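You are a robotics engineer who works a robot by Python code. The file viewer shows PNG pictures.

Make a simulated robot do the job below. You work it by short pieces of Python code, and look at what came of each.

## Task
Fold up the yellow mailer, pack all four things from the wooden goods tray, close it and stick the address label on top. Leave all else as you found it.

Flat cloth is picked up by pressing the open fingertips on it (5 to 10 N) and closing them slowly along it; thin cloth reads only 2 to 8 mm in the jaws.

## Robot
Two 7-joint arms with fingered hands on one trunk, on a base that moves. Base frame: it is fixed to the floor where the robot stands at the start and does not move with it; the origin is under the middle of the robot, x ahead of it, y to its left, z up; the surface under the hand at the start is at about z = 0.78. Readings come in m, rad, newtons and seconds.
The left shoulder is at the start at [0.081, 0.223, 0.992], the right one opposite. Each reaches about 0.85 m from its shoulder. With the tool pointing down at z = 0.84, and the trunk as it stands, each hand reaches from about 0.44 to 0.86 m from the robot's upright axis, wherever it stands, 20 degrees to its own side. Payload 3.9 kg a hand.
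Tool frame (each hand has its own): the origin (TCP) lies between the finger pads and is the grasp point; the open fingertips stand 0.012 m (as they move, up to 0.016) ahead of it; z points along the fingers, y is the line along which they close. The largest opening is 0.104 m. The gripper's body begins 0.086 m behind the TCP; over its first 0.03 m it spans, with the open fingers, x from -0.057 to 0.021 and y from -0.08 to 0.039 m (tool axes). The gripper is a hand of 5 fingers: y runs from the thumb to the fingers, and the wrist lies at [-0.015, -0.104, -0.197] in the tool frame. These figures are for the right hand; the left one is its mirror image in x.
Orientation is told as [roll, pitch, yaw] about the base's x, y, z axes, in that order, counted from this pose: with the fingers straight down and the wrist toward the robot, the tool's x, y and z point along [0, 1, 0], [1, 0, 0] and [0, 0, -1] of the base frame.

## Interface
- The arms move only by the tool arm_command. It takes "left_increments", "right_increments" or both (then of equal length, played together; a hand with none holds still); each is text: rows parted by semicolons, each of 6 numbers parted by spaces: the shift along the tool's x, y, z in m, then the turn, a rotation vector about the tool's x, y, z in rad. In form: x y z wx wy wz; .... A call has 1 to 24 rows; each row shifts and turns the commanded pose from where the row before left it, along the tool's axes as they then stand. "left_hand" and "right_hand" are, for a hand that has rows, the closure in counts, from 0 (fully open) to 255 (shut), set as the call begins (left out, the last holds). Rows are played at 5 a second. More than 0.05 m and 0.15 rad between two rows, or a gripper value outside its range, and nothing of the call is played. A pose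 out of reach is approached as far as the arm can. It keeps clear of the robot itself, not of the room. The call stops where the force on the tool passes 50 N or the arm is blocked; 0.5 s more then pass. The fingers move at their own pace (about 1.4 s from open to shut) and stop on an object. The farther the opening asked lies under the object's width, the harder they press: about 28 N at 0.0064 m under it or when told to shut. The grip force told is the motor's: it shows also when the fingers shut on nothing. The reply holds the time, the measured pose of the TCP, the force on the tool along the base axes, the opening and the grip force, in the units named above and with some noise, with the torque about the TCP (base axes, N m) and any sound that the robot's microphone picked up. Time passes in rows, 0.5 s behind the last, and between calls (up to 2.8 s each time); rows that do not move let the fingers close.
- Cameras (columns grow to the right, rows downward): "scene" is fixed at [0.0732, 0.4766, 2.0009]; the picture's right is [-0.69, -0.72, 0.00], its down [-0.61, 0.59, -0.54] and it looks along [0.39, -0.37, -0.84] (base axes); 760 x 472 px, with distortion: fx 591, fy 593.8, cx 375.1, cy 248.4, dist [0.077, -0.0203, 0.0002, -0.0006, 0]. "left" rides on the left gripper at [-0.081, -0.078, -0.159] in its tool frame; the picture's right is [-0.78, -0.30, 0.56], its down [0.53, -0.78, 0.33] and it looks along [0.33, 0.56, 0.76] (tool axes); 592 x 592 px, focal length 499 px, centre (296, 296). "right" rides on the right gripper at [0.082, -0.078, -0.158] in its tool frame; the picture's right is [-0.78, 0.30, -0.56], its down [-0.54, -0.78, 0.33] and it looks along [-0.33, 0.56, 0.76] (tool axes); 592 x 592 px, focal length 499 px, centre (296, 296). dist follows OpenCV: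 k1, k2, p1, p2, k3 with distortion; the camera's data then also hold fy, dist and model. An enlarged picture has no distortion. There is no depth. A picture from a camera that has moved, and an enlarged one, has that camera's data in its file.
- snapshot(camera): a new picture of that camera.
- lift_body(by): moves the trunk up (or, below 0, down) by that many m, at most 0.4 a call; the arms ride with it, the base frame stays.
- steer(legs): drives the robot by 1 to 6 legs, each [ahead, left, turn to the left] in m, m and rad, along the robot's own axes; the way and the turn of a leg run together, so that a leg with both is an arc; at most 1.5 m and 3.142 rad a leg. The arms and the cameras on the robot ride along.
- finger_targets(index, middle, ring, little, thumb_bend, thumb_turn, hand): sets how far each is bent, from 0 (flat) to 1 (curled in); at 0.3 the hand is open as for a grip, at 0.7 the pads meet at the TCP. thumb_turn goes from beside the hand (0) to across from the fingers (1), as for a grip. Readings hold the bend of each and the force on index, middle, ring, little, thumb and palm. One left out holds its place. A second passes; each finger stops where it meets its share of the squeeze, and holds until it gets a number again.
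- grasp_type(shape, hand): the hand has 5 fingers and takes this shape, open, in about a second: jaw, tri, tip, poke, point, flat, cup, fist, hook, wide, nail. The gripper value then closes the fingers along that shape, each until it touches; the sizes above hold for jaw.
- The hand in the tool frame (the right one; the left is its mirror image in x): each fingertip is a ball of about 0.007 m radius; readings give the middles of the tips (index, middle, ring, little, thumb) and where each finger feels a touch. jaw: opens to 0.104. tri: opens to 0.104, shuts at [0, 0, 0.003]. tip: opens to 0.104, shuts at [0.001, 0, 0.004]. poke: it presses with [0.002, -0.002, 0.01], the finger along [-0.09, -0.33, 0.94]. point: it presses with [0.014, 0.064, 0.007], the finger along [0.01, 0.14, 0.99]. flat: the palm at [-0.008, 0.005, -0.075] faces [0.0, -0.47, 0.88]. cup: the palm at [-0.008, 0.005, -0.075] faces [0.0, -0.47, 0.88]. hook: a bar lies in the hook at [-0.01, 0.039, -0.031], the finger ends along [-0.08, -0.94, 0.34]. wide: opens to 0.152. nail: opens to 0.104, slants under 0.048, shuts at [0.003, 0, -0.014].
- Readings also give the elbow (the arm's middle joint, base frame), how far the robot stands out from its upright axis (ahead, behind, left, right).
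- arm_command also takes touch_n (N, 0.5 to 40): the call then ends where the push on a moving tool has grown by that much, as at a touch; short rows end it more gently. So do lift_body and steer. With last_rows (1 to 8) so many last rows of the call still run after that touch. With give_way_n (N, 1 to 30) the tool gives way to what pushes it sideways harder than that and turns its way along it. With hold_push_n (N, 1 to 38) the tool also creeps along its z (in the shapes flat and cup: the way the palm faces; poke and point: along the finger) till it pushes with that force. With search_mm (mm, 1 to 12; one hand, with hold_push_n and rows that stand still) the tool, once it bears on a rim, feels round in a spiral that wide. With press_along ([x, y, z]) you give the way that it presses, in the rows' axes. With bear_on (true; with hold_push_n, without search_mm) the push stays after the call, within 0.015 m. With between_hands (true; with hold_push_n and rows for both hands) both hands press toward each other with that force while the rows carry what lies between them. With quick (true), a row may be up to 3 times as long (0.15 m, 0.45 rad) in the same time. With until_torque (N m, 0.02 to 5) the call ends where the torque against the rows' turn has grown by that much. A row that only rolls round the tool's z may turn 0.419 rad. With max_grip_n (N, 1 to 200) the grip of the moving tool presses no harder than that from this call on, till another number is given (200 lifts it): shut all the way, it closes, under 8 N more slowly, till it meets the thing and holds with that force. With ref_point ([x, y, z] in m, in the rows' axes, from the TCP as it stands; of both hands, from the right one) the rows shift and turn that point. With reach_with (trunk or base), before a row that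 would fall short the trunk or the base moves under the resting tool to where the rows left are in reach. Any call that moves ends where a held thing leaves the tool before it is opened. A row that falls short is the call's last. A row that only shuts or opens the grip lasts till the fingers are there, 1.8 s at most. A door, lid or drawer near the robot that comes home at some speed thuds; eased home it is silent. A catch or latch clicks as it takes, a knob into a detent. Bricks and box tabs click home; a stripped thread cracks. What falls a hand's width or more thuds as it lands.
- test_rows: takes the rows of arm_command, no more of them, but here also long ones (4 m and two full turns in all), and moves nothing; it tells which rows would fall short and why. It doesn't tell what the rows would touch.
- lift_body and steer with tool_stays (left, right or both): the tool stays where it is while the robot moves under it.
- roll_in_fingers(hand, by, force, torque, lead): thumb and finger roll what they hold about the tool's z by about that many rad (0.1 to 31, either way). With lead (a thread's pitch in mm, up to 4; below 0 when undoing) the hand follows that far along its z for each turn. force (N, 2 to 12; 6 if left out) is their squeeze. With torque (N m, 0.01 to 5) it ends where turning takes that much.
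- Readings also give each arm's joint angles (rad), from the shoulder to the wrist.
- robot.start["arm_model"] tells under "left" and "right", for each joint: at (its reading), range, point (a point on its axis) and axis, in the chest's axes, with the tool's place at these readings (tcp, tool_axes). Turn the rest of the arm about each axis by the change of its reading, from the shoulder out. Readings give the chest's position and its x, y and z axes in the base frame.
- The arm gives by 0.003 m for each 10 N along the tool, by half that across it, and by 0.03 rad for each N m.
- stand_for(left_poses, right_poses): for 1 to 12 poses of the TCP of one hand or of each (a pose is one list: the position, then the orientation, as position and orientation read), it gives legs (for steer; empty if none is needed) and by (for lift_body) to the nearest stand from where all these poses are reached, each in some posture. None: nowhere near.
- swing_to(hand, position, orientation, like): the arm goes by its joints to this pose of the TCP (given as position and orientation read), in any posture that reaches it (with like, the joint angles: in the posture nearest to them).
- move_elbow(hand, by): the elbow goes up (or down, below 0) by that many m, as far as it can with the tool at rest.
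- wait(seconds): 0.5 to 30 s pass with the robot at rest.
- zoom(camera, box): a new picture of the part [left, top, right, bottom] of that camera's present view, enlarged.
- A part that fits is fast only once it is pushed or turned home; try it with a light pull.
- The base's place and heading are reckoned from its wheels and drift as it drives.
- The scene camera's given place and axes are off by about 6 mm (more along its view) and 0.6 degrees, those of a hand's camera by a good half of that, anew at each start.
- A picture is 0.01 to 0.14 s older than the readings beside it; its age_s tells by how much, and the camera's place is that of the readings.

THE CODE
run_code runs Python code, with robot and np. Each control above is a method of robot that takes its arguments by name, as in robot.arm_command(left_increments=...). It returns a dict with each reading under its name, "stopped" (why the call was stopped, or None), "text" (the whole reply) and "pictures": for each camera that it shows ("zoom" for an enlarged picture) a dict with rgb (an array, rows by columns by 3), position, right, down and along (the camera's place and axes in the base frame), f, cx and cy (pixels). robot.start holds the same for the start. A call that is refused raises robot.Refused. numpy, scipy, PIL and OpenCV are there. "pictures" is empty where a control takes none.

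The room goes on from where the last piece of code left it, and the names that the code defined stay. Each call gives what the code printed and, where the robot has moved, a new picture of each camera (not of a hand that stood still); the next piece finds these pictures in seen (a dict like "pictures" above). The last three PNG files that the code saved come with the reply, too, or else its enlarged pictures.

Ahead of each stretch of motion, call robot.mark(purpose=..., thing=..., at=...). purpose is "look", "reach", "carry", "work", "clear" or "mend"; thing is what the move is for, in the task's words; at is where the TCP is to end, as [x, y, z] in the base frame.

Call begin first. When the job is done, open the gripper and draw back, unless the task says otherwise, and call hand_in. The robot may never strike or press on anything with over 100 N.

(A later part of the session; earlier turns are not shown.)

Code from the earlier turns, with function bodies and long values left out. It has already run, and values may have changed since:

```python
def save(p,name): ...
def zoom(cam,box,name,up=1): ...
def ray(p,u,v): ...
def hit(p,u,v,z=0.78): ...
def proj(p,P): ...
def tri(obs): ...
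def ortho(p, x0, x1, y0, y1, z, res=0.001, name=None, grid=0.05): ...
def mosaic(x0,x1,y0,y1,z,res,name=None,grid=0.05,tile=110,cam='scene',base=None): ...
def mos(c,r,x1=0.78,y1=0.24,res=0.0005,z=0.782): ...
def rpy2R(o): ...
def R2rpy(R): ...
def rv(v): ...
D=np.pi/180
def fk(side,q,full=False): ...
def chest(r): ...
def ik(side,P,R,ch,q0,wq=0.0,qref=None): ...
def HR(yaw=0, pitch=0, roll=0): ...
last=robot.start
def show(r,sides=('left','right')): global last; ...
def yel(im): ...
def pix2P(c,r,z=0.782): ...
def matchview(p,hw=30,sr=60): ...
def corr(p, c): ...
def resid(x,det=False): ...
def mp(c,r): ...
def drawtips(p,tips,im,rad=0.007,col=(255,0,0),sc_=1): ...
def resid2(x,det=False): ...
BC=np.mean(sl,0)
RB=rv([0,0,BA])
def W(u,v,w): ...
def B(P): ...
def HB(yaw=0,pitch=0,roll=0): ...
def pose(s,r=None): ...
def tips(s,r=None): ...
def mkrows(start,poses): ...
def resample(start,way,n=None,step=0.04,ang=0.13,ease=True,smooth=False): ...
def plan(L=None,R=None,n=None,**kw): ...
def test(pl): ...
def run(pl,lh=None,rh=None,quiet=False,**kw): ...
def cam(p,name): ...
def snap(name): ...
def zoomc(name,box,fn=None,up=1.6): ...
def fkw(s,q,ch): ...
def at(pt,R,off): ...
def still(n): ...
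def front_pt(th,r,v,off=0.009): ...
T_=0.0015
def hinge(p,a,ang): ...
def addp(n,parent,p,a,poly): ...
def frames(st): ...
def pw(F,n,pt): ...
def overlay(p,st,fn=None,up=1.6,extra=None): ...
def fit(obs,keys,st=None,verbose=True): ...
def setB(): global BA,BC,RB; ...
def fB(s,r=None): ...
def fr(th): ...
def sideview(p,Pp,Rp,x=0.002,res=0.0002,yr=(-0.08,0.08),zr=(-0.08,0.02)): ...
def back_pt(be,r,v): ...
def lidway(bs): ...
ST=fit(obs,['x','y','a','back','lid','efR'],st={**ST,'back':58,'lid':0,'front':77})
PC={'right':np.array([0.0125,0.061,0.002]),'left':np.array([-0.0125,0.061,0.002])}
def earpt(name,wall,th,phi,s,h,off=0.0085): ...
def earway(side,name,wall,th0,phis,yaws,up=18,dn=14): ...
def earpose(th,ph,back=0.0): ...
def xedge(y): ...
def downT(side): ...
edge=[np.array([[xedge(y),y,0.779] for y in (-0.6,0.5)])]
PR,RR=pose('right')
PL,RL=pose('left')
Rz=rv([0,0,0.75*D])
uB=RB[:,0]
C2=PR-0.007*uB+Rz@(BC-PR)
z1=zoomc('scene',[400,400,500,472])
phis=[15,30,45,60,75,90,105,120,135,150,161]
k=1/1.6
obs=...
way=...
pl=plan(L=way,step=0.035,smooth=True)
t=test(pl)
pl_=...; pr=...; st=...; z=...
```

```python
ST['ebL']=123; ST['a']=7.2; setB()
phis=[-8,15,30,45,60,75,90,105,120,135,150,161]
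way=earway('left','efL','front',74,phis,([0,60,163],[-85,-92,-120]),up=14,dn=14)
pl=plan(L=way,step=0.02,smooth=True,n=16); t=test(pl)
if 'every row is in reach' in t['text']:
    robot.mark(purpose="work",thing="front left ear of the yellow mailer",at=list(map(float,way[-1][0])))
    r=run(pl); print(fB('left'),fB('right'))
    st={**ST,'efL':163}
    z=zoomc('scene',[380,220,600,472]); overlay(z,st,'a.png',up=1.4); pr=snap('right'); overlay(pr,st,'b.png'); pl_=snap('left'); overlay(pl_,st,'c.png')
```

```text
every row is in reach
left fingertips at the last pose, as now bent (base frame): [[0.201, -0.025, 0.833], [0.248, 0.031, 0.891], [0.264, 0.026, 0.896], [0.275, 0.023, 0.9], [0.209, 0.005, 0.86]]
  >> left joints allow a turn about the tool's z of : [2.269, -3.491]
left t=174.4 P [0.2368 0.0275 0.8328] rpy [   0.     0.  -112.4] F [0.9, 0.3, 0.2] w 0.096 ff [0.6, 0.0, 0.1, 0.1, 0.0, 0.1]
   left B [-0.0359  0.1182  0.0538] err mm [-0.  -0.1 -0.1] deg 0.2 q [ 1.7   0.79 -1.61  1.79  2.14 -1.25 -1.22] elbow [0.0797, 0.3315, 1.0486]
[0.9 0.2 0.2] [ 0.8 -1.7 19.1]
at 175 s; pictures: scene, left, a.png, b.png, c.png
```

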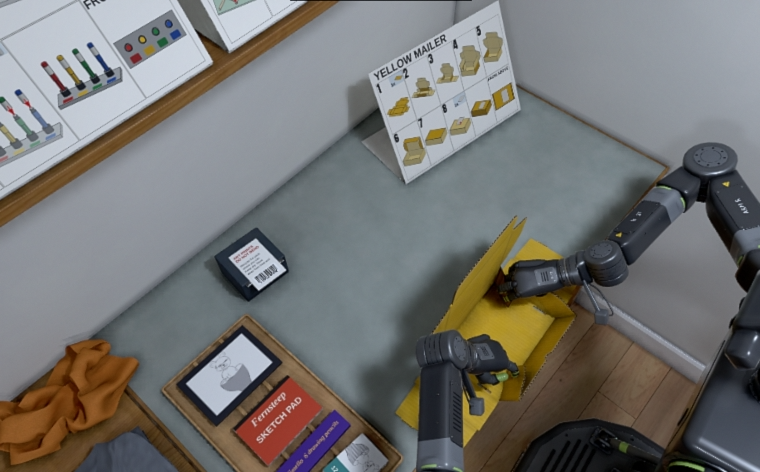

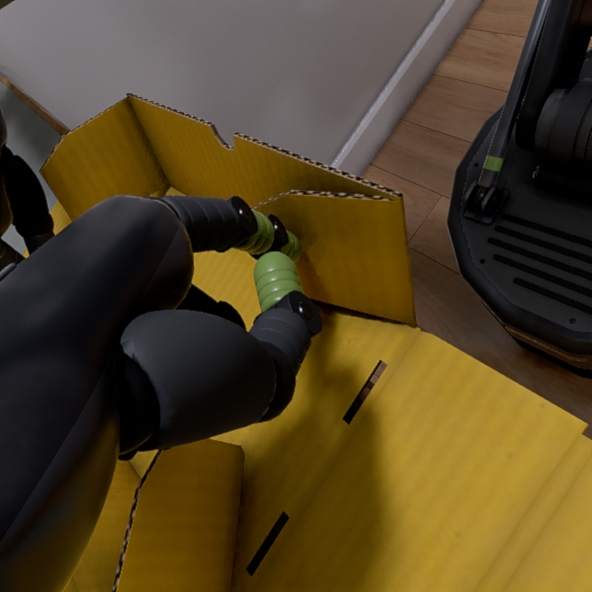

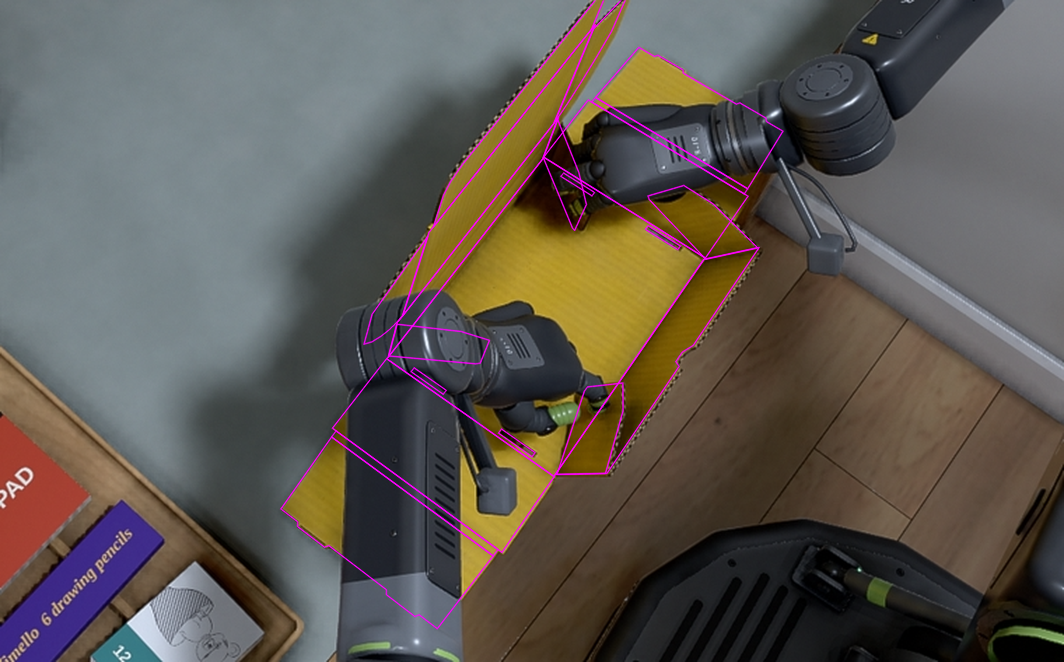

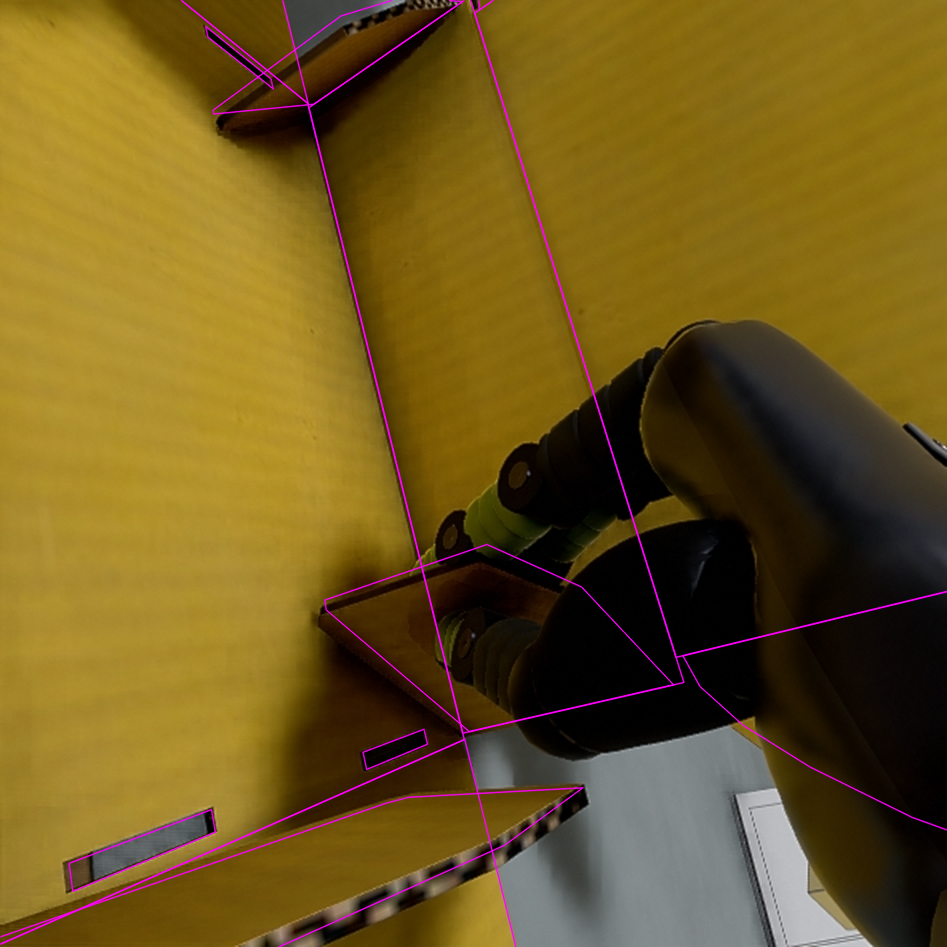

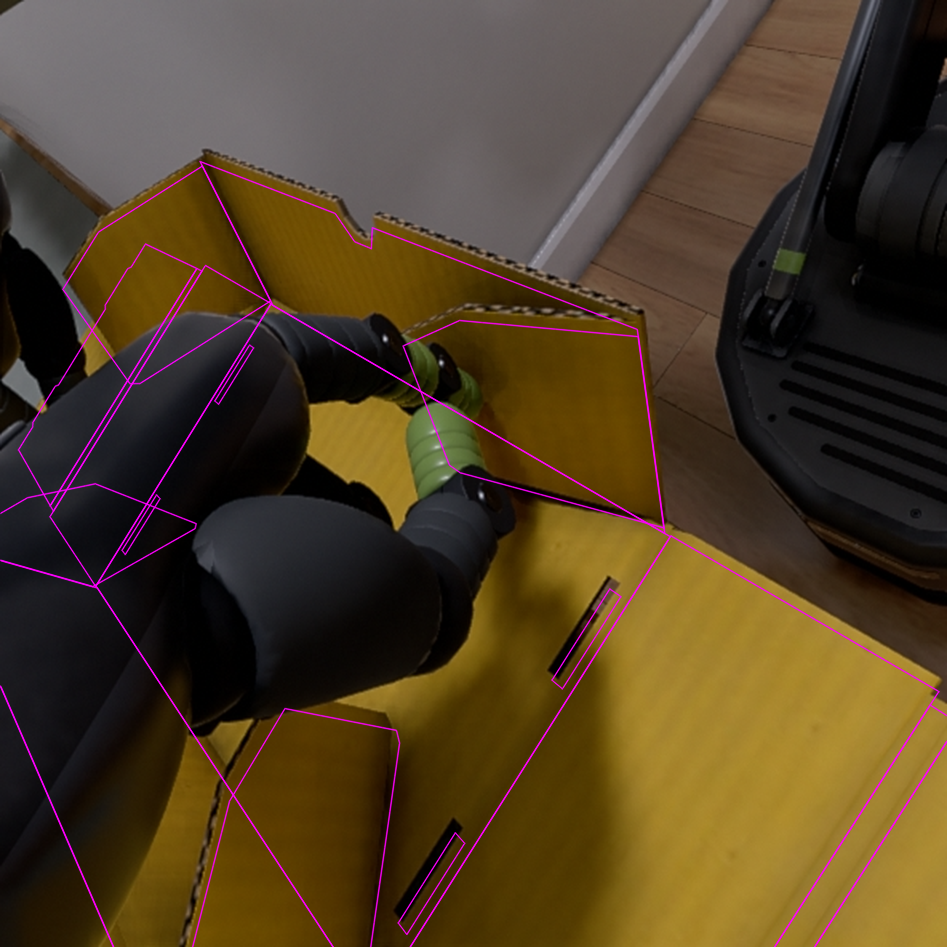

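```python
ST['a']=7.3; setB()
way=earway('left','efL','front',70,[146,126,106],([0,60,163],[-85,-92,-120]),up=14,dn=8)
way+=[at((-0.045,0.112,0.104),HB(-100),PC['left']),at((-0.10,0.098,0.105),HB(-90),PC['left']),at((-0.134,0.09,0.085),HB(-85),PC['left']),at((-0.134,0.09,0.056),HB(-85),PC['left'])]
pl=plan(L=way,step=0.03,smooth=True); print(len(pl['left'])); t=test(pl)
if 'every row is in reach' in t['text']:
    robot.mark(purpose="reach",thing="front wall of the yellow mailer",at=list(map(float,way[-1][0])))
    r=run(pl); print(fB('left'),fB('right'))
    PR,RR=pose('right')
    robot.mark(purpose="work",thing="free the back left ear of the yellow mailer",at=[float(x) for x in PR+np.array([0,0,0.002])])
    r=run(plan(R=[(PR+RB@np.array([0.0015,0,0.0075]),RR)],n=3)); print(fB('right'))
    st={**ST,'efL':86,'ebL':90}
    z=zoomc('scene',[380,220,600,472]); overlay(z,st,'a.png',up=1.4); pr=snap('right'); overlay(pr,st,'b.png'); pl_=snap('left'); overlay(pl_,st,'c.png')
```

```text
10
every row is in reach
left fingertips at the last pose, as now bent (base frame): [[0.143, -0.01, 0.836], [0.151, 0.061, 0.893], [0.166, 0.067, 0.898], [0.178, 0.07, 0.902], [0.133, 0.018, 0.863]]
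  >> left joints allow a turn about the tool's z of : [3.316, -0.349]
left t=177.1 P [0.1427 0.0525 0.8343] rpy [  0.    0.1 -77.6] F [0.0, -0.5, -0.6] w 0.096 ff [0.0, 0.0, 0.0, 0.1, 0.0, 0.0]
   left B [-0.1259  0.1551  0.0553] err mm [-0.7 -0.1 -0.7] deg 0.1 q [ 1.79  1.22 -1.73  2.36  1.79 -0.89 -0.47] elbow [-0.0472, 0.3988, 1.0588]
[-0.1 -0.5 -0.6] [ 1.4 -1.5 18.2]
  >> right joints allow a turn about the tool's z of : [1.92, -0.698]
right t=177.8 P [ 0.3278 -0.1651  0.8224] rpy [-21.6 -16.7  61.6] F [-1.2, -1.8, 6.6] w 0.0 ff [15.7, 12.6, 0.1, 0.1, 29.7, 0.0]
   right B [ 0.0301 -0.0843  0.0434] err mm [-0.9  0.1 -6.8] deg 0.7 q [ 1.54  0.92 -1.68  2.3   0.38 -0.89  0.8 ] elbow [0.178, -0.5753, 1.0143]
[-1.4 -1.6  6.6]
at 178 s; pictures: scene, left, a.png, b.png, c.png
```

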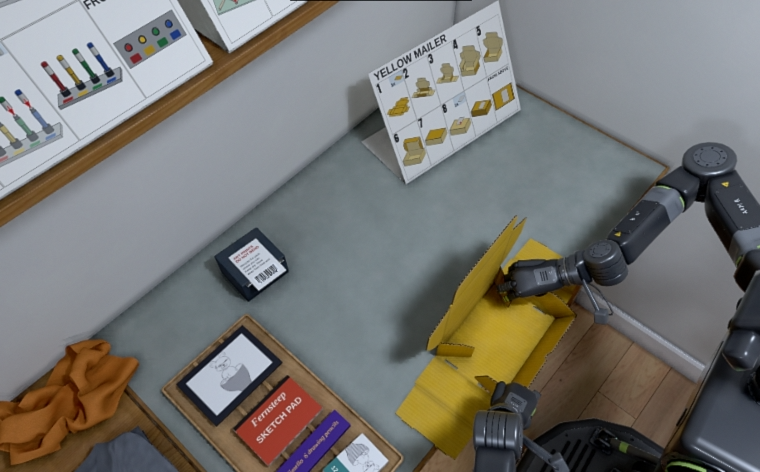

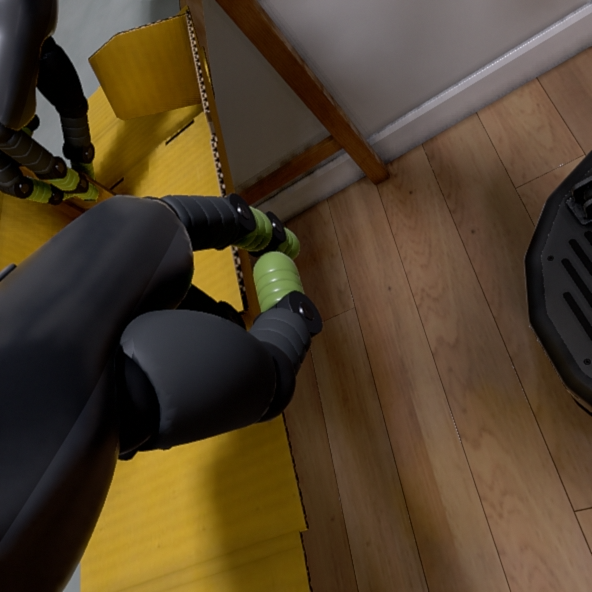

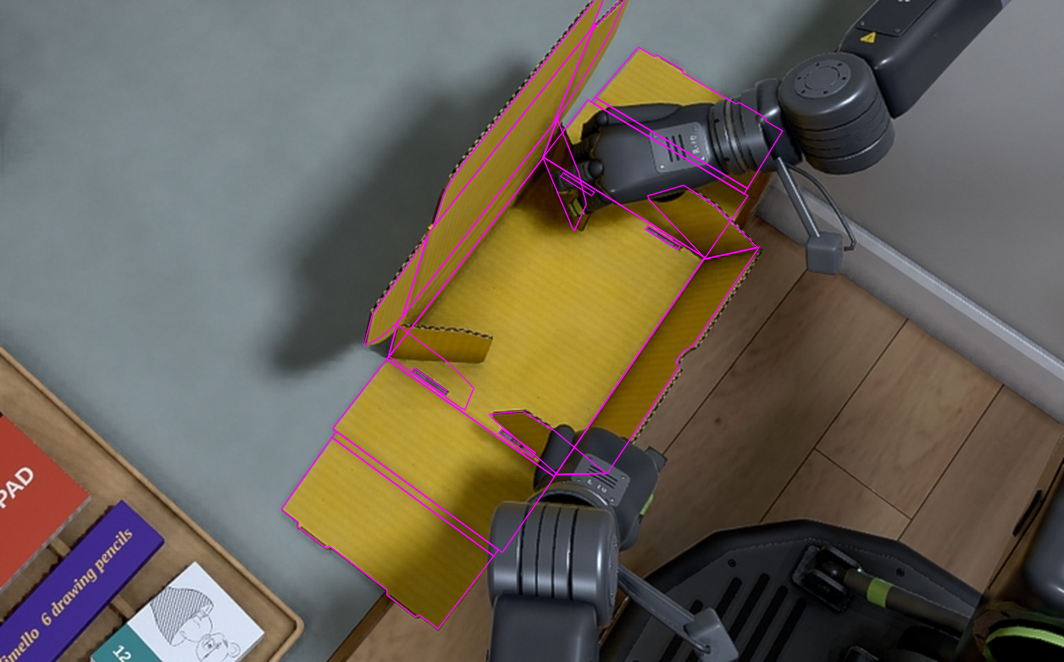

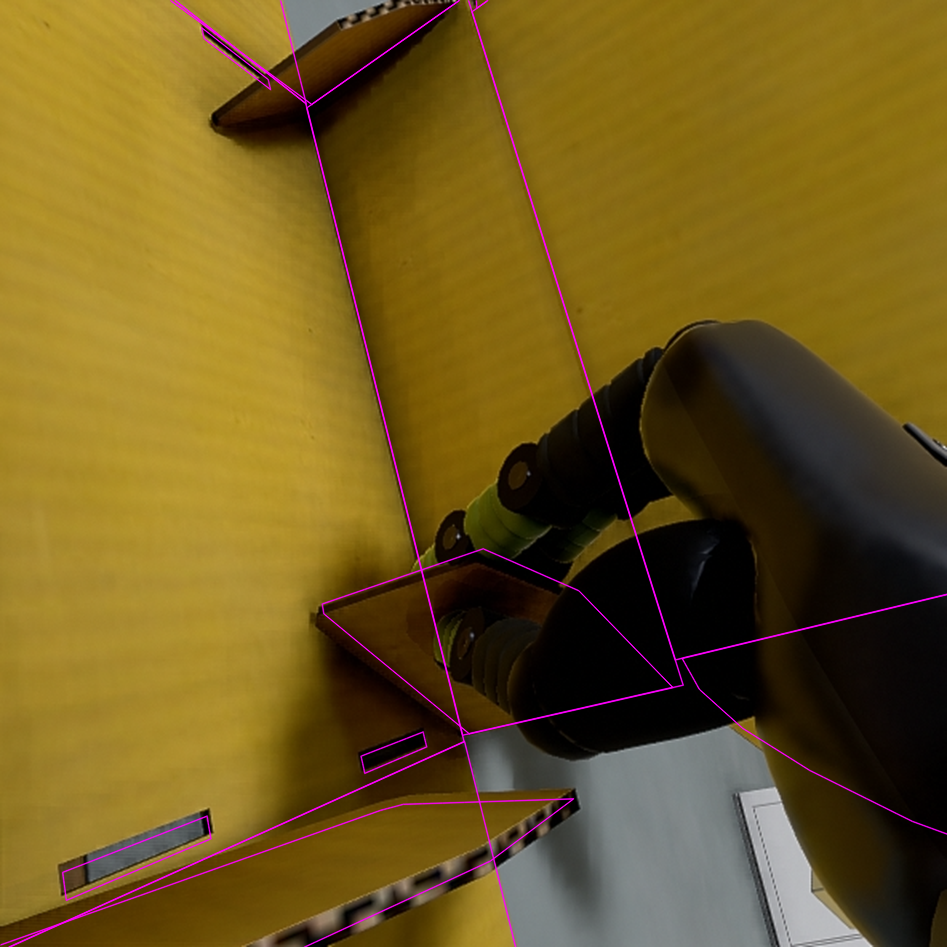

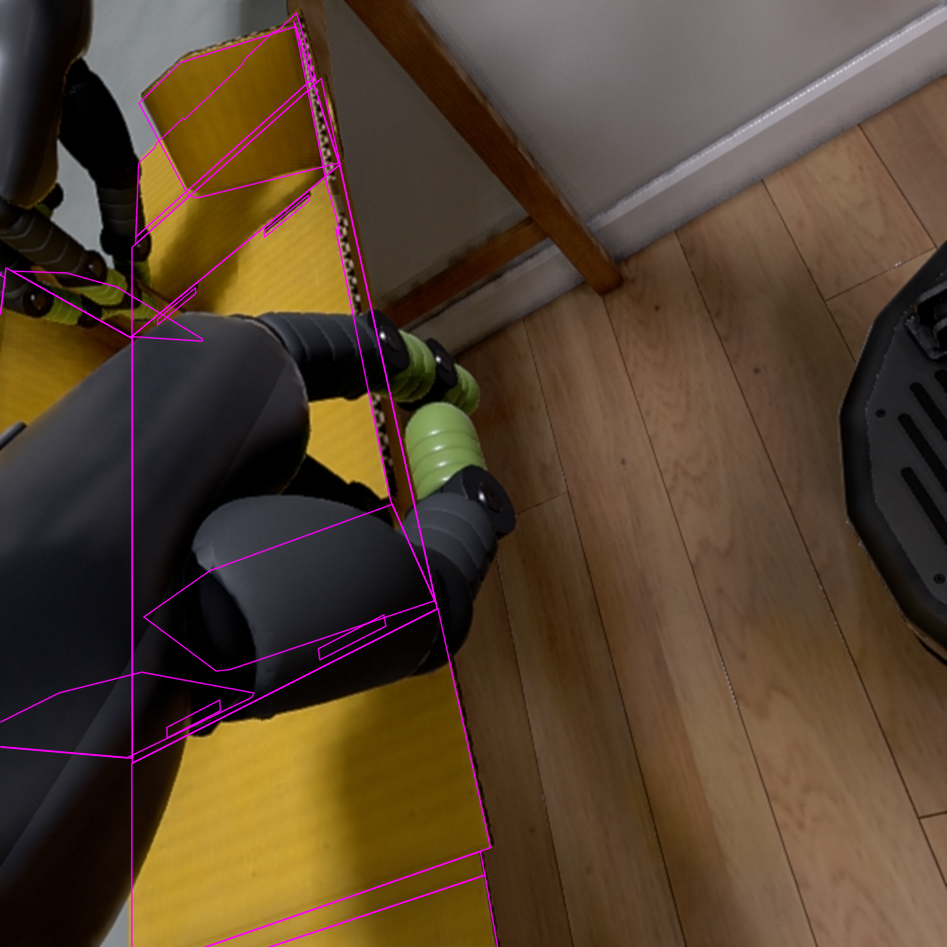

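```python
PR,RR=pose('right')
r=run(plan(R=[(PR+RB@np.array([0.0008,0,0.006]),RR)],n=2)); print(fB('right'))
z=zoomc('scene',[380,220,600,472]); overlay(z,st,'a.png',up=1.4); pr=snap('right'); overlay(pr,st,'b.png')
```

```text
>> right joints allow a turn about the tool's z of : [1.222, -4.538]
right t=179.4 P [ 0.3286 -0.1676  0.8232] rpy [-21.3 -16.5  61.7] F [-0.7, -0.6, 0.6] w 0.0 ff [12.9, 13.6, 0.0, 0.0, 26.6, 0.1]
   right B [ 0.0306 -0.0869  0.0442] err mm [ 0.  -2.6 -5.2] deg 0.4 q [ 1.55  0.92 -1.68  2.3   0.4  -0.89  0.79] elbow [0.1803, -0.5756, 1.0156]
[-0.8 -0.5  0.6]
at 179 s; pictures: scene, a.png, b.png
```

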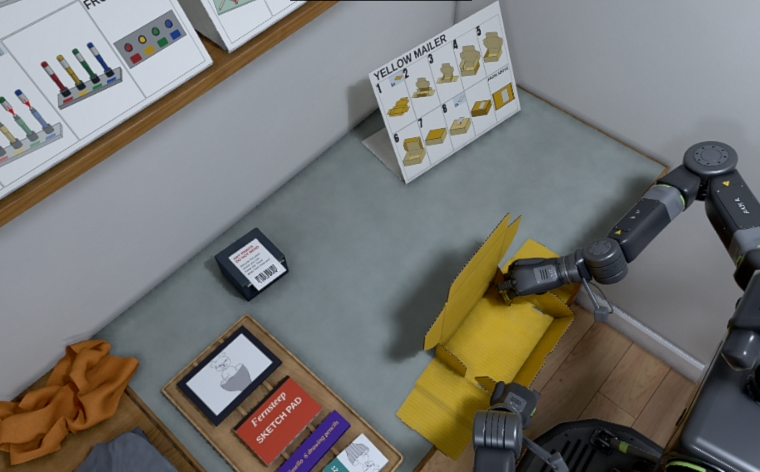

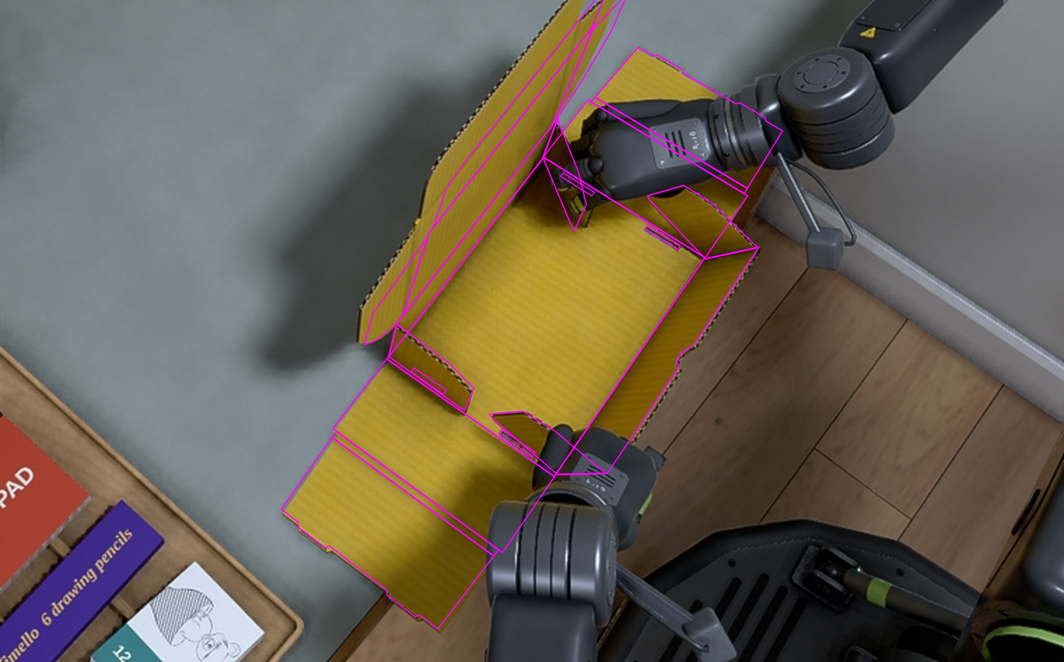

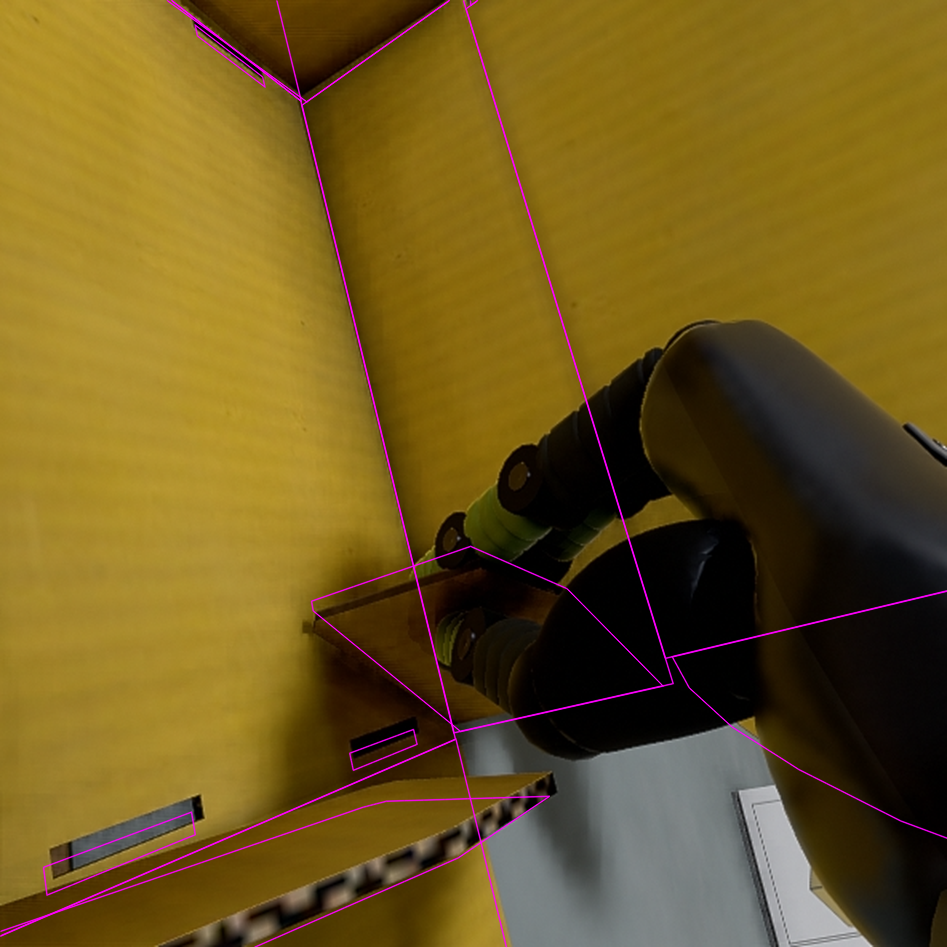

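```python
ST['ebL']=90; ST['efL']=86
robot.mark(purpose="work",thing="hold the yellow mailer down by its back right ear",at=[float(x) for x in pose('right')[0]])
r=show(robot.arm_command(right_increments=still(5),hold_push_n=21,press_along=downT('right'),bear_on=True),['right'])
def fpt(th,h=0.06,v=0.09):
    F=frames({**ST,'front':th}); return B(pw(F,'front',(-0.08-h,v,T_-0.0085)))
way=[at(fpt(th),HB(-85),PC['left']) for th in (62,72,82,91)]
print([fpt(th) for th in (62,91)])
pl=plan(L=way,n=6)
robot.mark(purpose="work",thing="front wall of the yellow mailer",at=list(map(float,way[-1][0])))
r=run(pl); print(fB('left'),fB('right'))
st={**ST,'front':90}
z=zoomc('scene',[380,220,600,472]); overlay(z,st,'a.png',up=1.4); pr=snap('right'); overlay(pr,st,'b.png'); pl_=snap('left'); overlay(pl_,st,'c.png')
```

```text
>> right joints allow a turn about the tool's z of : [1.92, -0.698]
right t=180.7 P [ 0.328  -0.1659  0.8206] rpy [-22.  -17.2  61.6] F [-2.5, -2.2, 20.1] w 0.0 ff [16.9, 13.0, 0.0, 0.0, 32.1, 0.0]
[array([-0.1157,  0.09  ,  0.0505]), array([-0.0875,  0.09  ,  0.0616])]
  >> left joints allow a turn about the tool's z of : [2.967, -0.873]
left t=183.1 P [0.1893 0.0597 0.8411] rpy [  0.    0.1 -77.8] F [-1.0, 0.5, 0.4] w 0.096 ff [1.0, 0.0, 0.0, 0.0, 0.1, 0.0]
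   left B [-0.0787  0.1563  0.0621] err mm [-0.3  1.2  0.5] deg 0.1 q [ 1.77  1.13 -1.68  2.18  1.87 -0.93 -0.56] elbow [-0.0155, 0.3887, 1.0592]
[-0.9  0.6  0.4] [-1.5 -0.5 20.3]
at 183 s; pictures: scene, right, left, a.png, b.png, c.png
```

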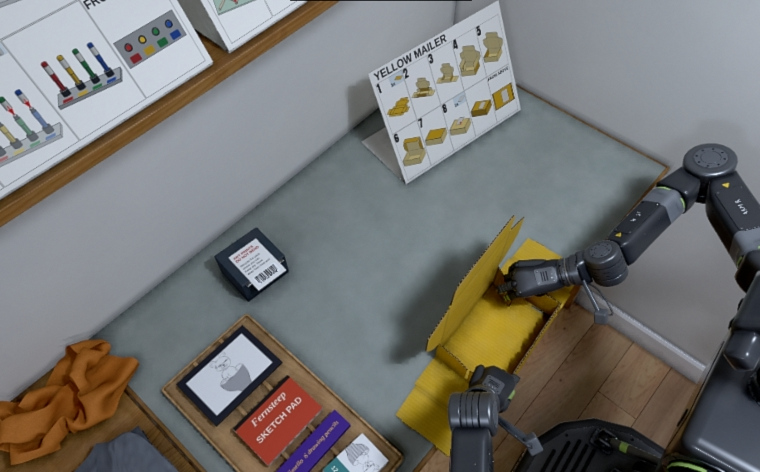

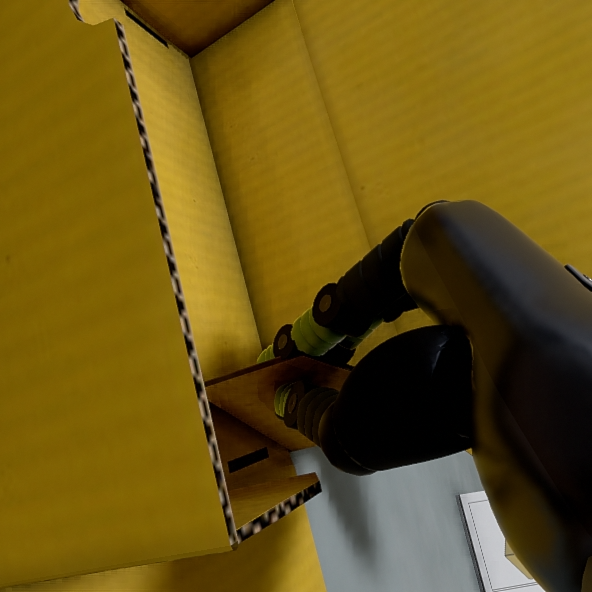

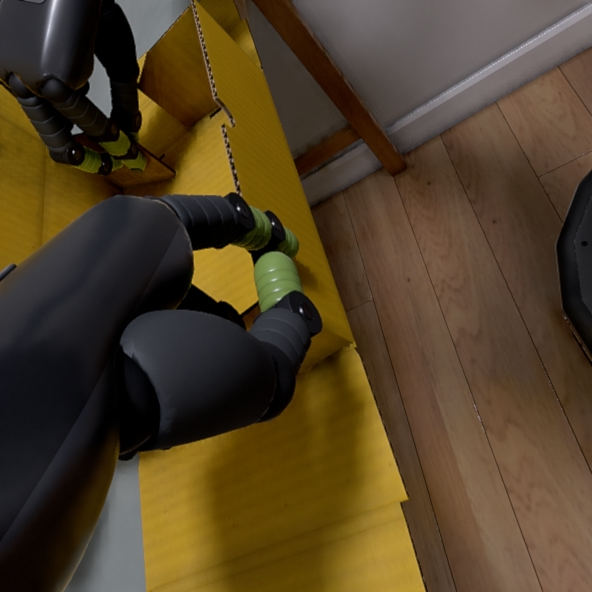

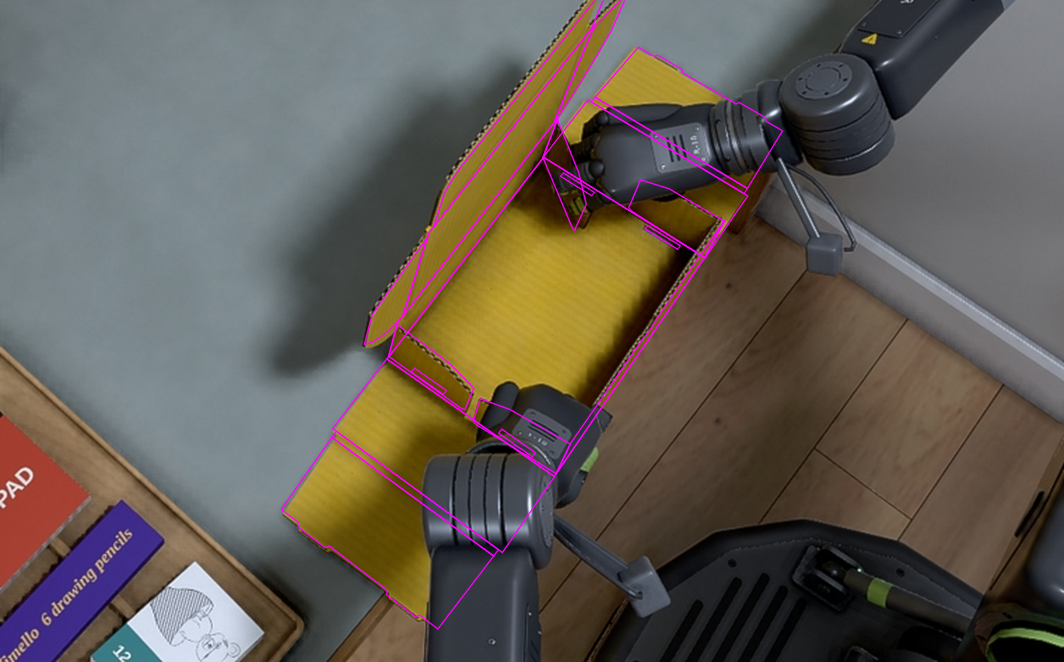

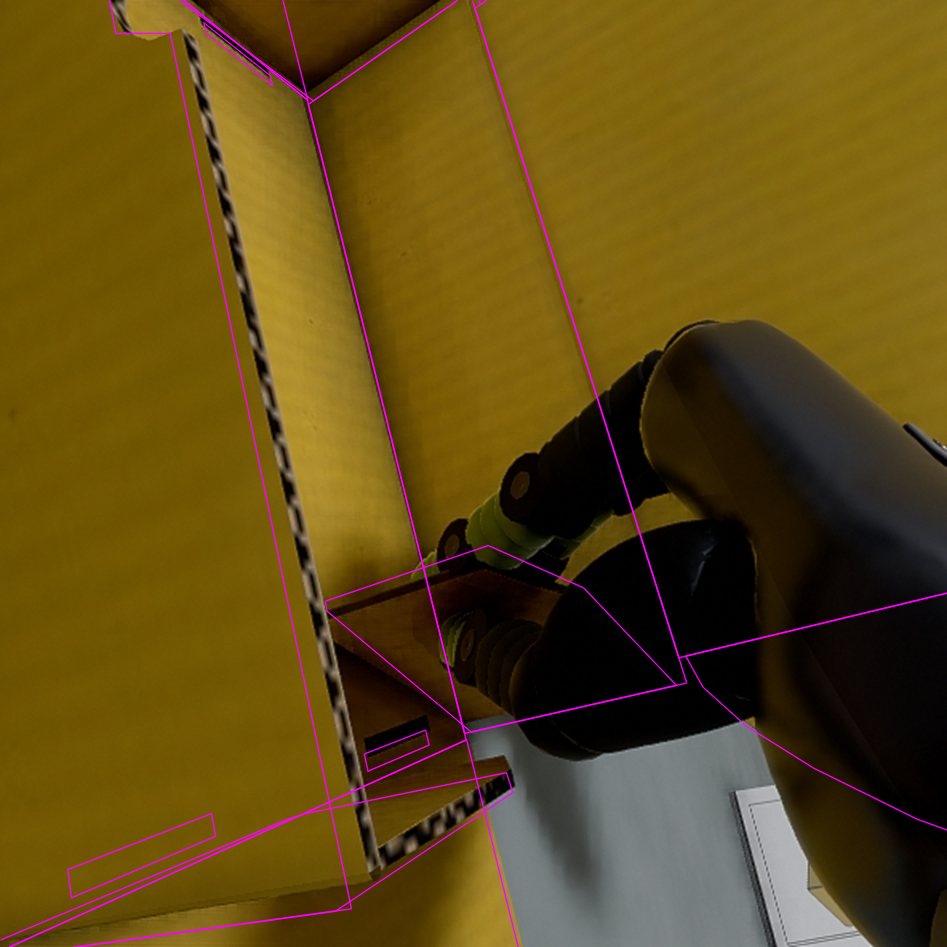

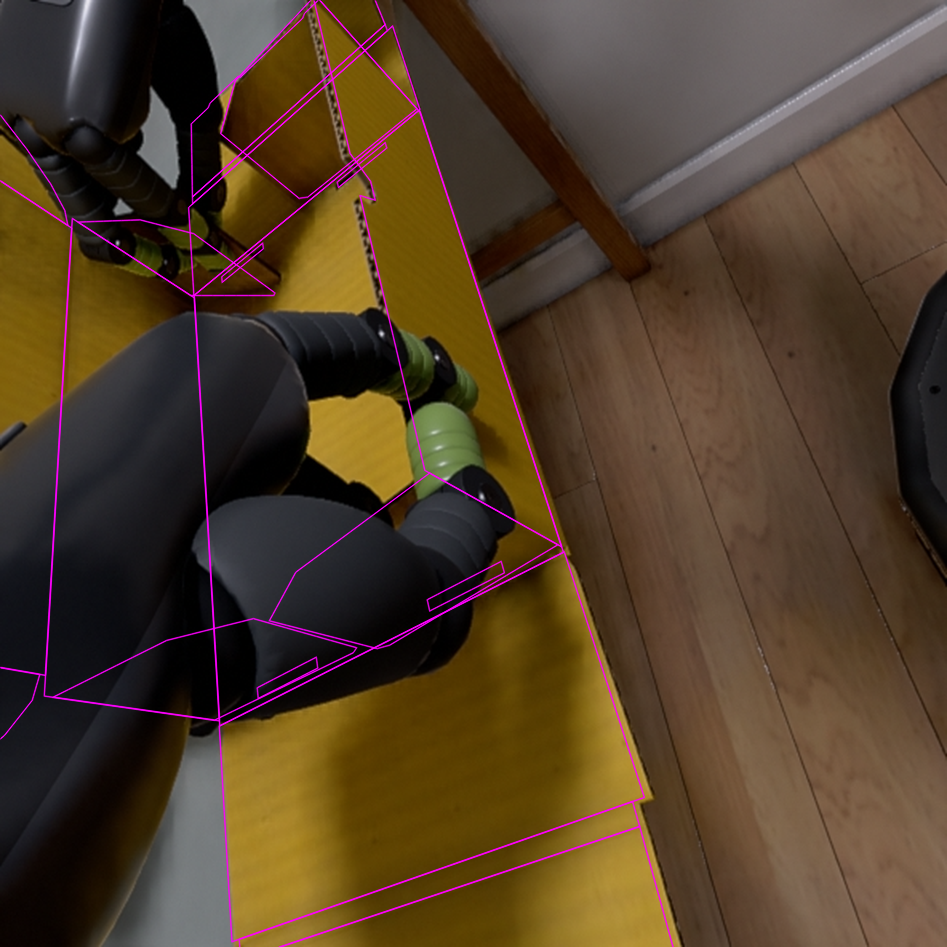

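```python
def sidept(g,al,rho,n,u):
    a=al*D; return np.array([u,g*(0.12+rho*np.cos(a)-n*np.sin(a)),0.0008+rho*np.sin(a)+n*np.cos(a)])
def liftway(side,als,u0,u1):
    g=1 if side=='left' else -1; out=[]
    for al in als:
        u=np.interp(al,[15,85],[u0,u1]); yaw=np.interp(al,[0,20,65,90],[50,58,86,90]); p=np.interp(al,[0,90],[45,8])
        out.append(at(sidept(g,al,0.141,-0.0085,u),HB(-g*yaw,p),PC[side]))
    return out
pre=[at((-0.108,0.10,0.06),HB(-84,2),PC['left']),at((-0.128,0.17,0.05),HB(-72,16),PC['left']),at((-0.112,0.255,0.012),HB(-57,35),PC['left']),at((-0.082,0.29,-0.02),HB(-50,45),PC['left'])]
lw=liftway('left',[-6,0,10,20,30,45,60,75,88],-0.059,-0.032)
q=np.array(last['left_joint angles'])
for P,R in pre+lw:
    q,e,m,pts=ik('left',P,R,chest(last),q,wq=0.3); print(B(P+R@PC['left']).round(3),q.round(2),round(e,4),m.min().round(2),'elbow',pts[3].round(2),'wrist',pts[5].round(2),
      'kn',[B(P+R@np.array(c)).round(3).tolist() for c in [(0.05,0.0,-0.027),(0.058,-0.04,-0.09)]])
print('edge u at v=.27,.36',[B([xedge(y),y,0.779]).round(3) for y in (0.18,0.27)])
pl=plan(L=pre,step=0.035,smooth=True); print(len(pl['left'])); t=test(pl)
```

```text
[-0.108  0.1    0.06 ] [ 1.09  1.16 -0.93  2.26  1.73 -1.15 -0.52] 0.0 0.25 elbow [-0.05  0.39  0.98] wrist [0.16 0.18 1.03] kn [[-0.051, 0.171, 0.085], [-0.047, 0.214, 0.146]]
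[-0.128  0.17   0.05 ] [ 0.87  1.66 -1.08  2.3   2.25 -0.61 -1.16] 0.0 0.21 elbow [-0.18  0.41  1.07] wrist [0.07 0.28 0.97] kn [[-0.088, 0.256, 0.058], [-0.098, 0.311, 0.108]]
[-0.112  0.255  0.012] [ 2.35  2.05 -2.57  2.01  2.52 -0.78 -1.7 ] 0.0376 0.0 elbow [-0.28  0.36  0.96] wrist [0.01 0.37 0.88] kn [[-0.095, 0.347, -0.003], [-0.126, 0.409, 0.026]]
[-0.082  0.29  -0.02 ] [ 2.84  2.57 -2.57  1.76  2.09 -1.22 -1.53] 0.0415 0.0 elbow [-0.26  0.25  0.81] wrist [-0.    0.41  0.8 ] kn [[-0.074, 0.381, -0.046], [-0.115, 0.442, -0.03]]
[-0.059  0.259 -0.022] [ 2.9   2.57 -2.57  1.81  2.   -1.16 -1.47] 0.0869 0.0 elbow [-0.25  0.26  0.8 ] wrist [0.01 0.4  0.83] kn [[-0.051, 0.35, -0.049], [-0.092, 0.411, -0.032]]
[-0.059  0.261 -0.008] [ 2.9   2.57 -2.57  1.84  2.01 -1.15 -1.43] 0.0727 0.0 elbow [-0.25  0.26  0.8 ] wrist [0.02 0.4  0.83] kn [[-0.051, 0.352, -0.034], [-0.092, 0.413, -0.018]]
[-0.059  0.26   0.017] [ 2.67  2.18 -2.57  1.92  2.4  -0.85 -1.59] 0.1202 0.0 elbow [-0.26  0.34  0.9 ] wrist [0.03 0.41 0.9 ] kn [[-0.046, 0.352, -0.005], [-0.081, 0.414, 0.017]]
[-0.057  0.255  0.041] [ 1.75  1.65 -2.19  1.9   2.86 -0.7  -2.12] 0.0989 0.0 elbow [-0.19  0.41  1.04] wrist [0.06 0.38 0.88] kn [[-0.038, 0.347, 0.024], [-0.068, 0.41, 0.051]]
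[-0.053  0.246  0.064] [ 1.1   1.62 -1.43  1.91  2.86 -0.74 -1.87] 0.0338 0.0 elbow [-0.18  0.41  1.06] wrist [0.09 0.38 0.92] kn [[-0.025, 0.336, 0.052], [-0.047, 0.4, 0.084]]
[-0.047  0.226  0.094] [ 0.19  1.07  0.11  1.89  2.08 -1.27 -1.08] 0.0 0.62 elbow [-0.15  0.37  0.9 ] wrist [0.14 0.36 0.97] kn [[-0.005, 0.31, 0.09], [-0.016, 0.374, 0.129]]
[-0.042  0.198  0.119] [ 0.62  1.08 -0.23  1.84  2.06 -1.4  -1.  ] 0.0 0.61 elbow [-0.09  0.38  0.92] wrist [0.19 0.33 1.02] kn [[0.014, 0.275, 0.122], [0.014, 0.335, 0.167]]
[-0.036  0.165  0.135] [ 0.98  1.07 -0.57  1.85  2.04 -1.41 -0.91] 0.0 0.6 elbow [-0.04  0.38  0.96] wrist [0.22 0.29 1.06] kn [[0.026, 0.236, 0.145], [0.031, 0.29, 0.197]]
[-0.032  0.133  0.141] [ 1.22  1.01 -0.79  1.86  1.99 -1.41 -0.8 ] 0.0 0.6 elbow [-0.01  0.37  0.98] wrist [0.24 0.24 1.09] kn [[0.032, 0.201, 0.158], [0.04, 0.25, 0.214]]
edge u at v=.27,.36 [array([-0.032,  0.272,  0.   ]), array([-0.026,  0.362,  0.   ])]
10
every row is in reach
left fingertips at the last pose, as now bent (base frame): [[0.168, 0.191, 0.757], [0.117, 0.269, 0.749], [0.124, 0.284, 0.751], [0.129, 0.295, 0.753], [0.135, 0.216, 0.754]]
at 183 s; pictures: scene
```

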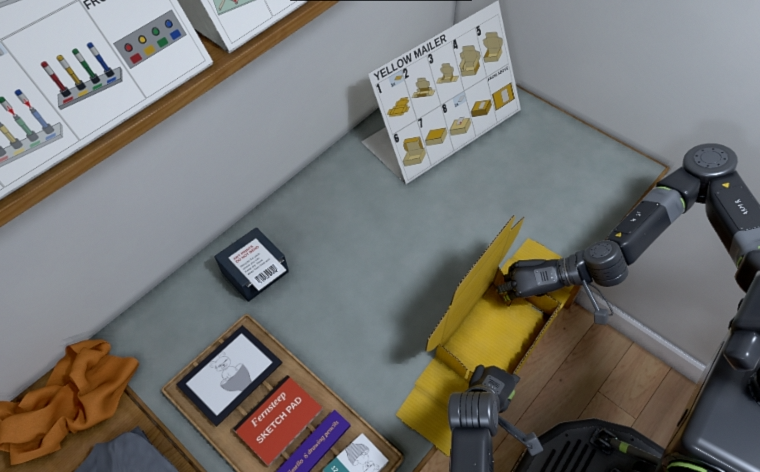

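```python
pl=plan(L=pre+lw,n=24,step=0.035,smooth=True,ease=False); t=test(pl)
# finer own IK with small steps, to see the posture
q=np.array(last['left_joint angles'])
for i,(P,R) in enumerate(resample(pose('left'),pre+lw,n=80,step=0.035,smooth=True,ease=False)):
    q,e,m,pts=ik('left',P,R,chest(last),q,wq=0.0)
    if i%5==4: print(B(P+R@PC['left']).round(3),q.round(2),round(e,4),m.min().round(2),'elbow',pts[3].round(2),'wrist',pts[5].round(2))
```

```text
every row is in reach
left fingertips at the last pose, as now bent (base frame): [[0.239, 0.043, 0.92], [0.252, 0.124, 0.966], [0.267, 0.129, 0.97], [0.279, 0.132, 0.974], [0.231, 0.078, 0.941]]
[-0.114  0.108  0.059] [ 1.73  1.3  -1.7   2.29  1.88 -0.84 -0.62] 0.0 0.22 elbow [-0.07  0.4   1.05] wrist [0.14 0.19 1.02]
[-0.127  0.139  0.056] [ 1.65  1.51 -1.72  2.33  1.98 -0.74 -0.82] 0.0 0.18 elbow [-0.14  0.41  1.05] wrist [0.1  0.24 1.  ]
[-0.128  0.172  0.049] [ 1.6   1.66 -1.79  2.29  2.19 -0.65 -1.12] 0.0 0.22 elbow [-0.19  0.41  1.05] wrist [0.07 0.28 0.97]
[-0.122  0.201  0.04 ] [ 1.6   1.74 -1.92  2.22  2.48 -0.59 -1.5 ] 0.0 0.29 elbow [-0.22  0.4   1.05] wrist [0.05 0.31 0.94]
[-0.117  0.23   0.026] [ 1.68  1.78 -2.12  2.12  2.8  -0.6  -1.88] 0.0 0.06 elbow [-0.23  0.4   1.05] wrist [0.02 0.34 0.9 ]
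[-0.112  0.257  0.011] [ 2.11  1.89 -2.57  2.    2.86 -0.69 -2.  ] 0.0 0.0 elbow [-0.26  0.38  1.01] wrist [0.   0.37 0.85]
[-0.092  0.285 -0.015] [ 2.37  2.   -2.57  1.85  2.86 -0.79 -2.11] 0.13 0.0 elbow [-0.27  0.37  0.97] wrist [0.01 0.42 0.87]
[-0.066  0.272 -0.022] [ 2.49  2.06 -2.57  1.86  2.86 -0.74 -2.12] 0.1873 0.0 elbow [-0.27  0.36  0.95] wrist [0.02 0.42 0.89]
[-0.059  0.261 -0.003] [ 2.47  1.99 -2.57  1.92  2.86 -0.68 -2.09] 0.1755 0.0 elbow [-0.26  0.37  0.96] wrist [0.04 0.4  0.9 ]
[-0.058  0.258  0.031] [ 2.31  1.75 -2.57  1.92  2.86 -0.67 -2.05] 0.0958 0.0 elbow [-0.21  0.4   1.02] wrist [0.07 0.39 0.91]
[-0.054  0.249  0.058] [ 2.26  1.67 -2.56  1.92  2.86 -0.74 -1.81] 0.0 0.0 elbow [-0.19  0.4   1.03] wrist [0.08 0.38 0.91]
[-0.05   0.236  0.081] [ 2.29  1.58 -2.47  1.9   2.75 -0.82 -1.64] 0.0 0.09 elbow [-0.17  0.41  1.05] wrist [0.12 0.37 0.95]
[-0.046  0.22   0.101] [ 2.33  1.46 -2.44  1.88  2.71 -0.89 -1.54] 0.0 0.13 elbow [-0.13  0.41  1.07] wrist [0.16 0.36 0.99]
[-0.042  0.199  0.118] [ 2.35  1.31 -2.41  1.85  2.72 -0.95 -1.5 ] 0.0 0.15 elbow [-0.09  0.41  1.1 ] wrist [0.19 0.33 1.02]
[-0.036  0.168  0.134] [ 2.39  1.16 -2.39  1.85  2.69 -0.95 -1.41] 0.0 0.17 elbow [-0.06  0.39  1.13] wrist [0.22 0.29 1.06]
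[-0.032  0.133  0.141] [ 2.43  1.   -2.38  1.86  2.67 -0.92 -1.3 ] 0.0 0.18 elbow [-0.02  0.37  1.17] wrist [0.24 0.24 1.09]
at 183 s; pictures: scene
```

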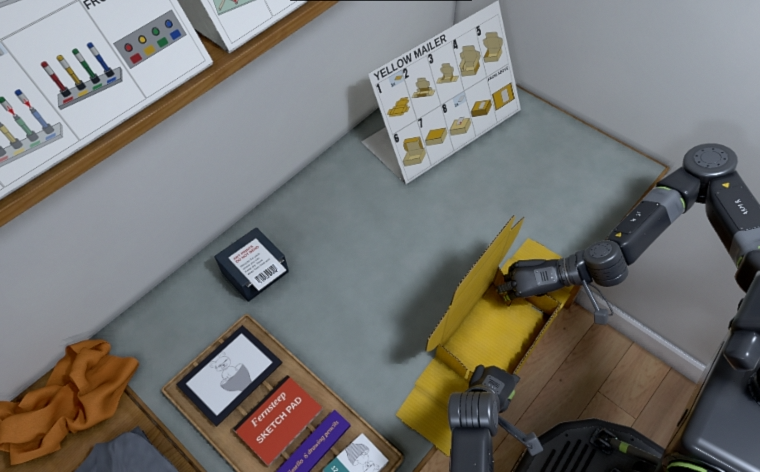

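```python
def liftway(side,als,u0,u1,p0=38,y0=52):
    g=1 if side=='left' else -1; out=[]
    for al in als:
        u=np.interp(al,[15,85],[u0,u1]); yaw=np.interp(al,[0,20,65,90],[y0,y0+8,86,90]); p=np.interp(al,[0,90],[p0,8])
        out.append(at(sidept(g,al,0.141,-0.0085,u),HB(-g*yaw,p),PC[side]))
    return out
for p0,y0 in [(45,50),(38,52),(33,60)]:
    lw=liftway('left',[-7,0,20,45,88],-0.059,-0.032,p0,y0)
    print(p0,y0)
    for q3 in (0.3,-0.3,-0.9):
        q=np.array([0.19,1.07,q3,1.89,2.08,-1.27,-1.08])
        q,e,m,pts=ik('left',*lw[0],chest(last),q,wq=0.0); print('  ',q.round(2),round(e,4),m.min().round(2),'elbow',pts[3].round(2),'wrist',pts[5].round(2))
```

```text
45 50
   [-0.24  0.5   0.43  1.79  2.01 -1.15 -1.49] 0.0 0.73 elbow [-0.25  0.23  0.79] wrist [0.03 0.36 0.77]
   [-0.36  0.79  0.23  1.78  2.37 -0.89 -1.71] 0.0 0.5 elbow [-0.26  0.3   0.85] wrist [0.03 0.36 0.77]
   [-0.42  1.08  0.02  1.78  2.86 -0.73 -2.09] 0.0 0.0 elbow [-0.24  0.36  0.91] wrist [0.03 0.36 0.77]
38 52
   [-0.25  0.6   0.41  1.84  1.94 -1.13 -1.37] 0.0 0.67 elbow [-0.25  0.26  0.8 ] wrist [0.04 0.36 0.81]
   [-0.39  0.9   0.23  1.84  2.3  -0.83 -1.59] 0.0 0.56 elbow [-0.26  0.33  0.88] wrist [0.04 0.36 0.81]
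   [-0.47  1.22  0.04  1.84  2.86 -0.64 -2.03] 0.0 0.0 elbow [-0.23  0.38  0.95] wrist [0.04 0.36 0.81]
33 60
   [-0.16  0.73  0.33  1.79  1.95 -1.2  -1.36] 0.0 0.72 elbow [-0.22  0.3   0.82] wrist [0.07 0.38 0.83]
   [-0.27  1.04  0.14  1.79  2.3  -0.92 -1.56] 0.0 0.57 elbow [-0.23  0.36  0.9 ] wrist [0.07 0.38 0.83]
   [-0.25  1.38 -0.19  1.79  2.86 -0.72 -1.98] 0.0 0.0 elbow [-0.19  0.4   0.99] wrist [0.07 0.38 0.83]
at 183 s; pictures: none, as the robot has not moved
```

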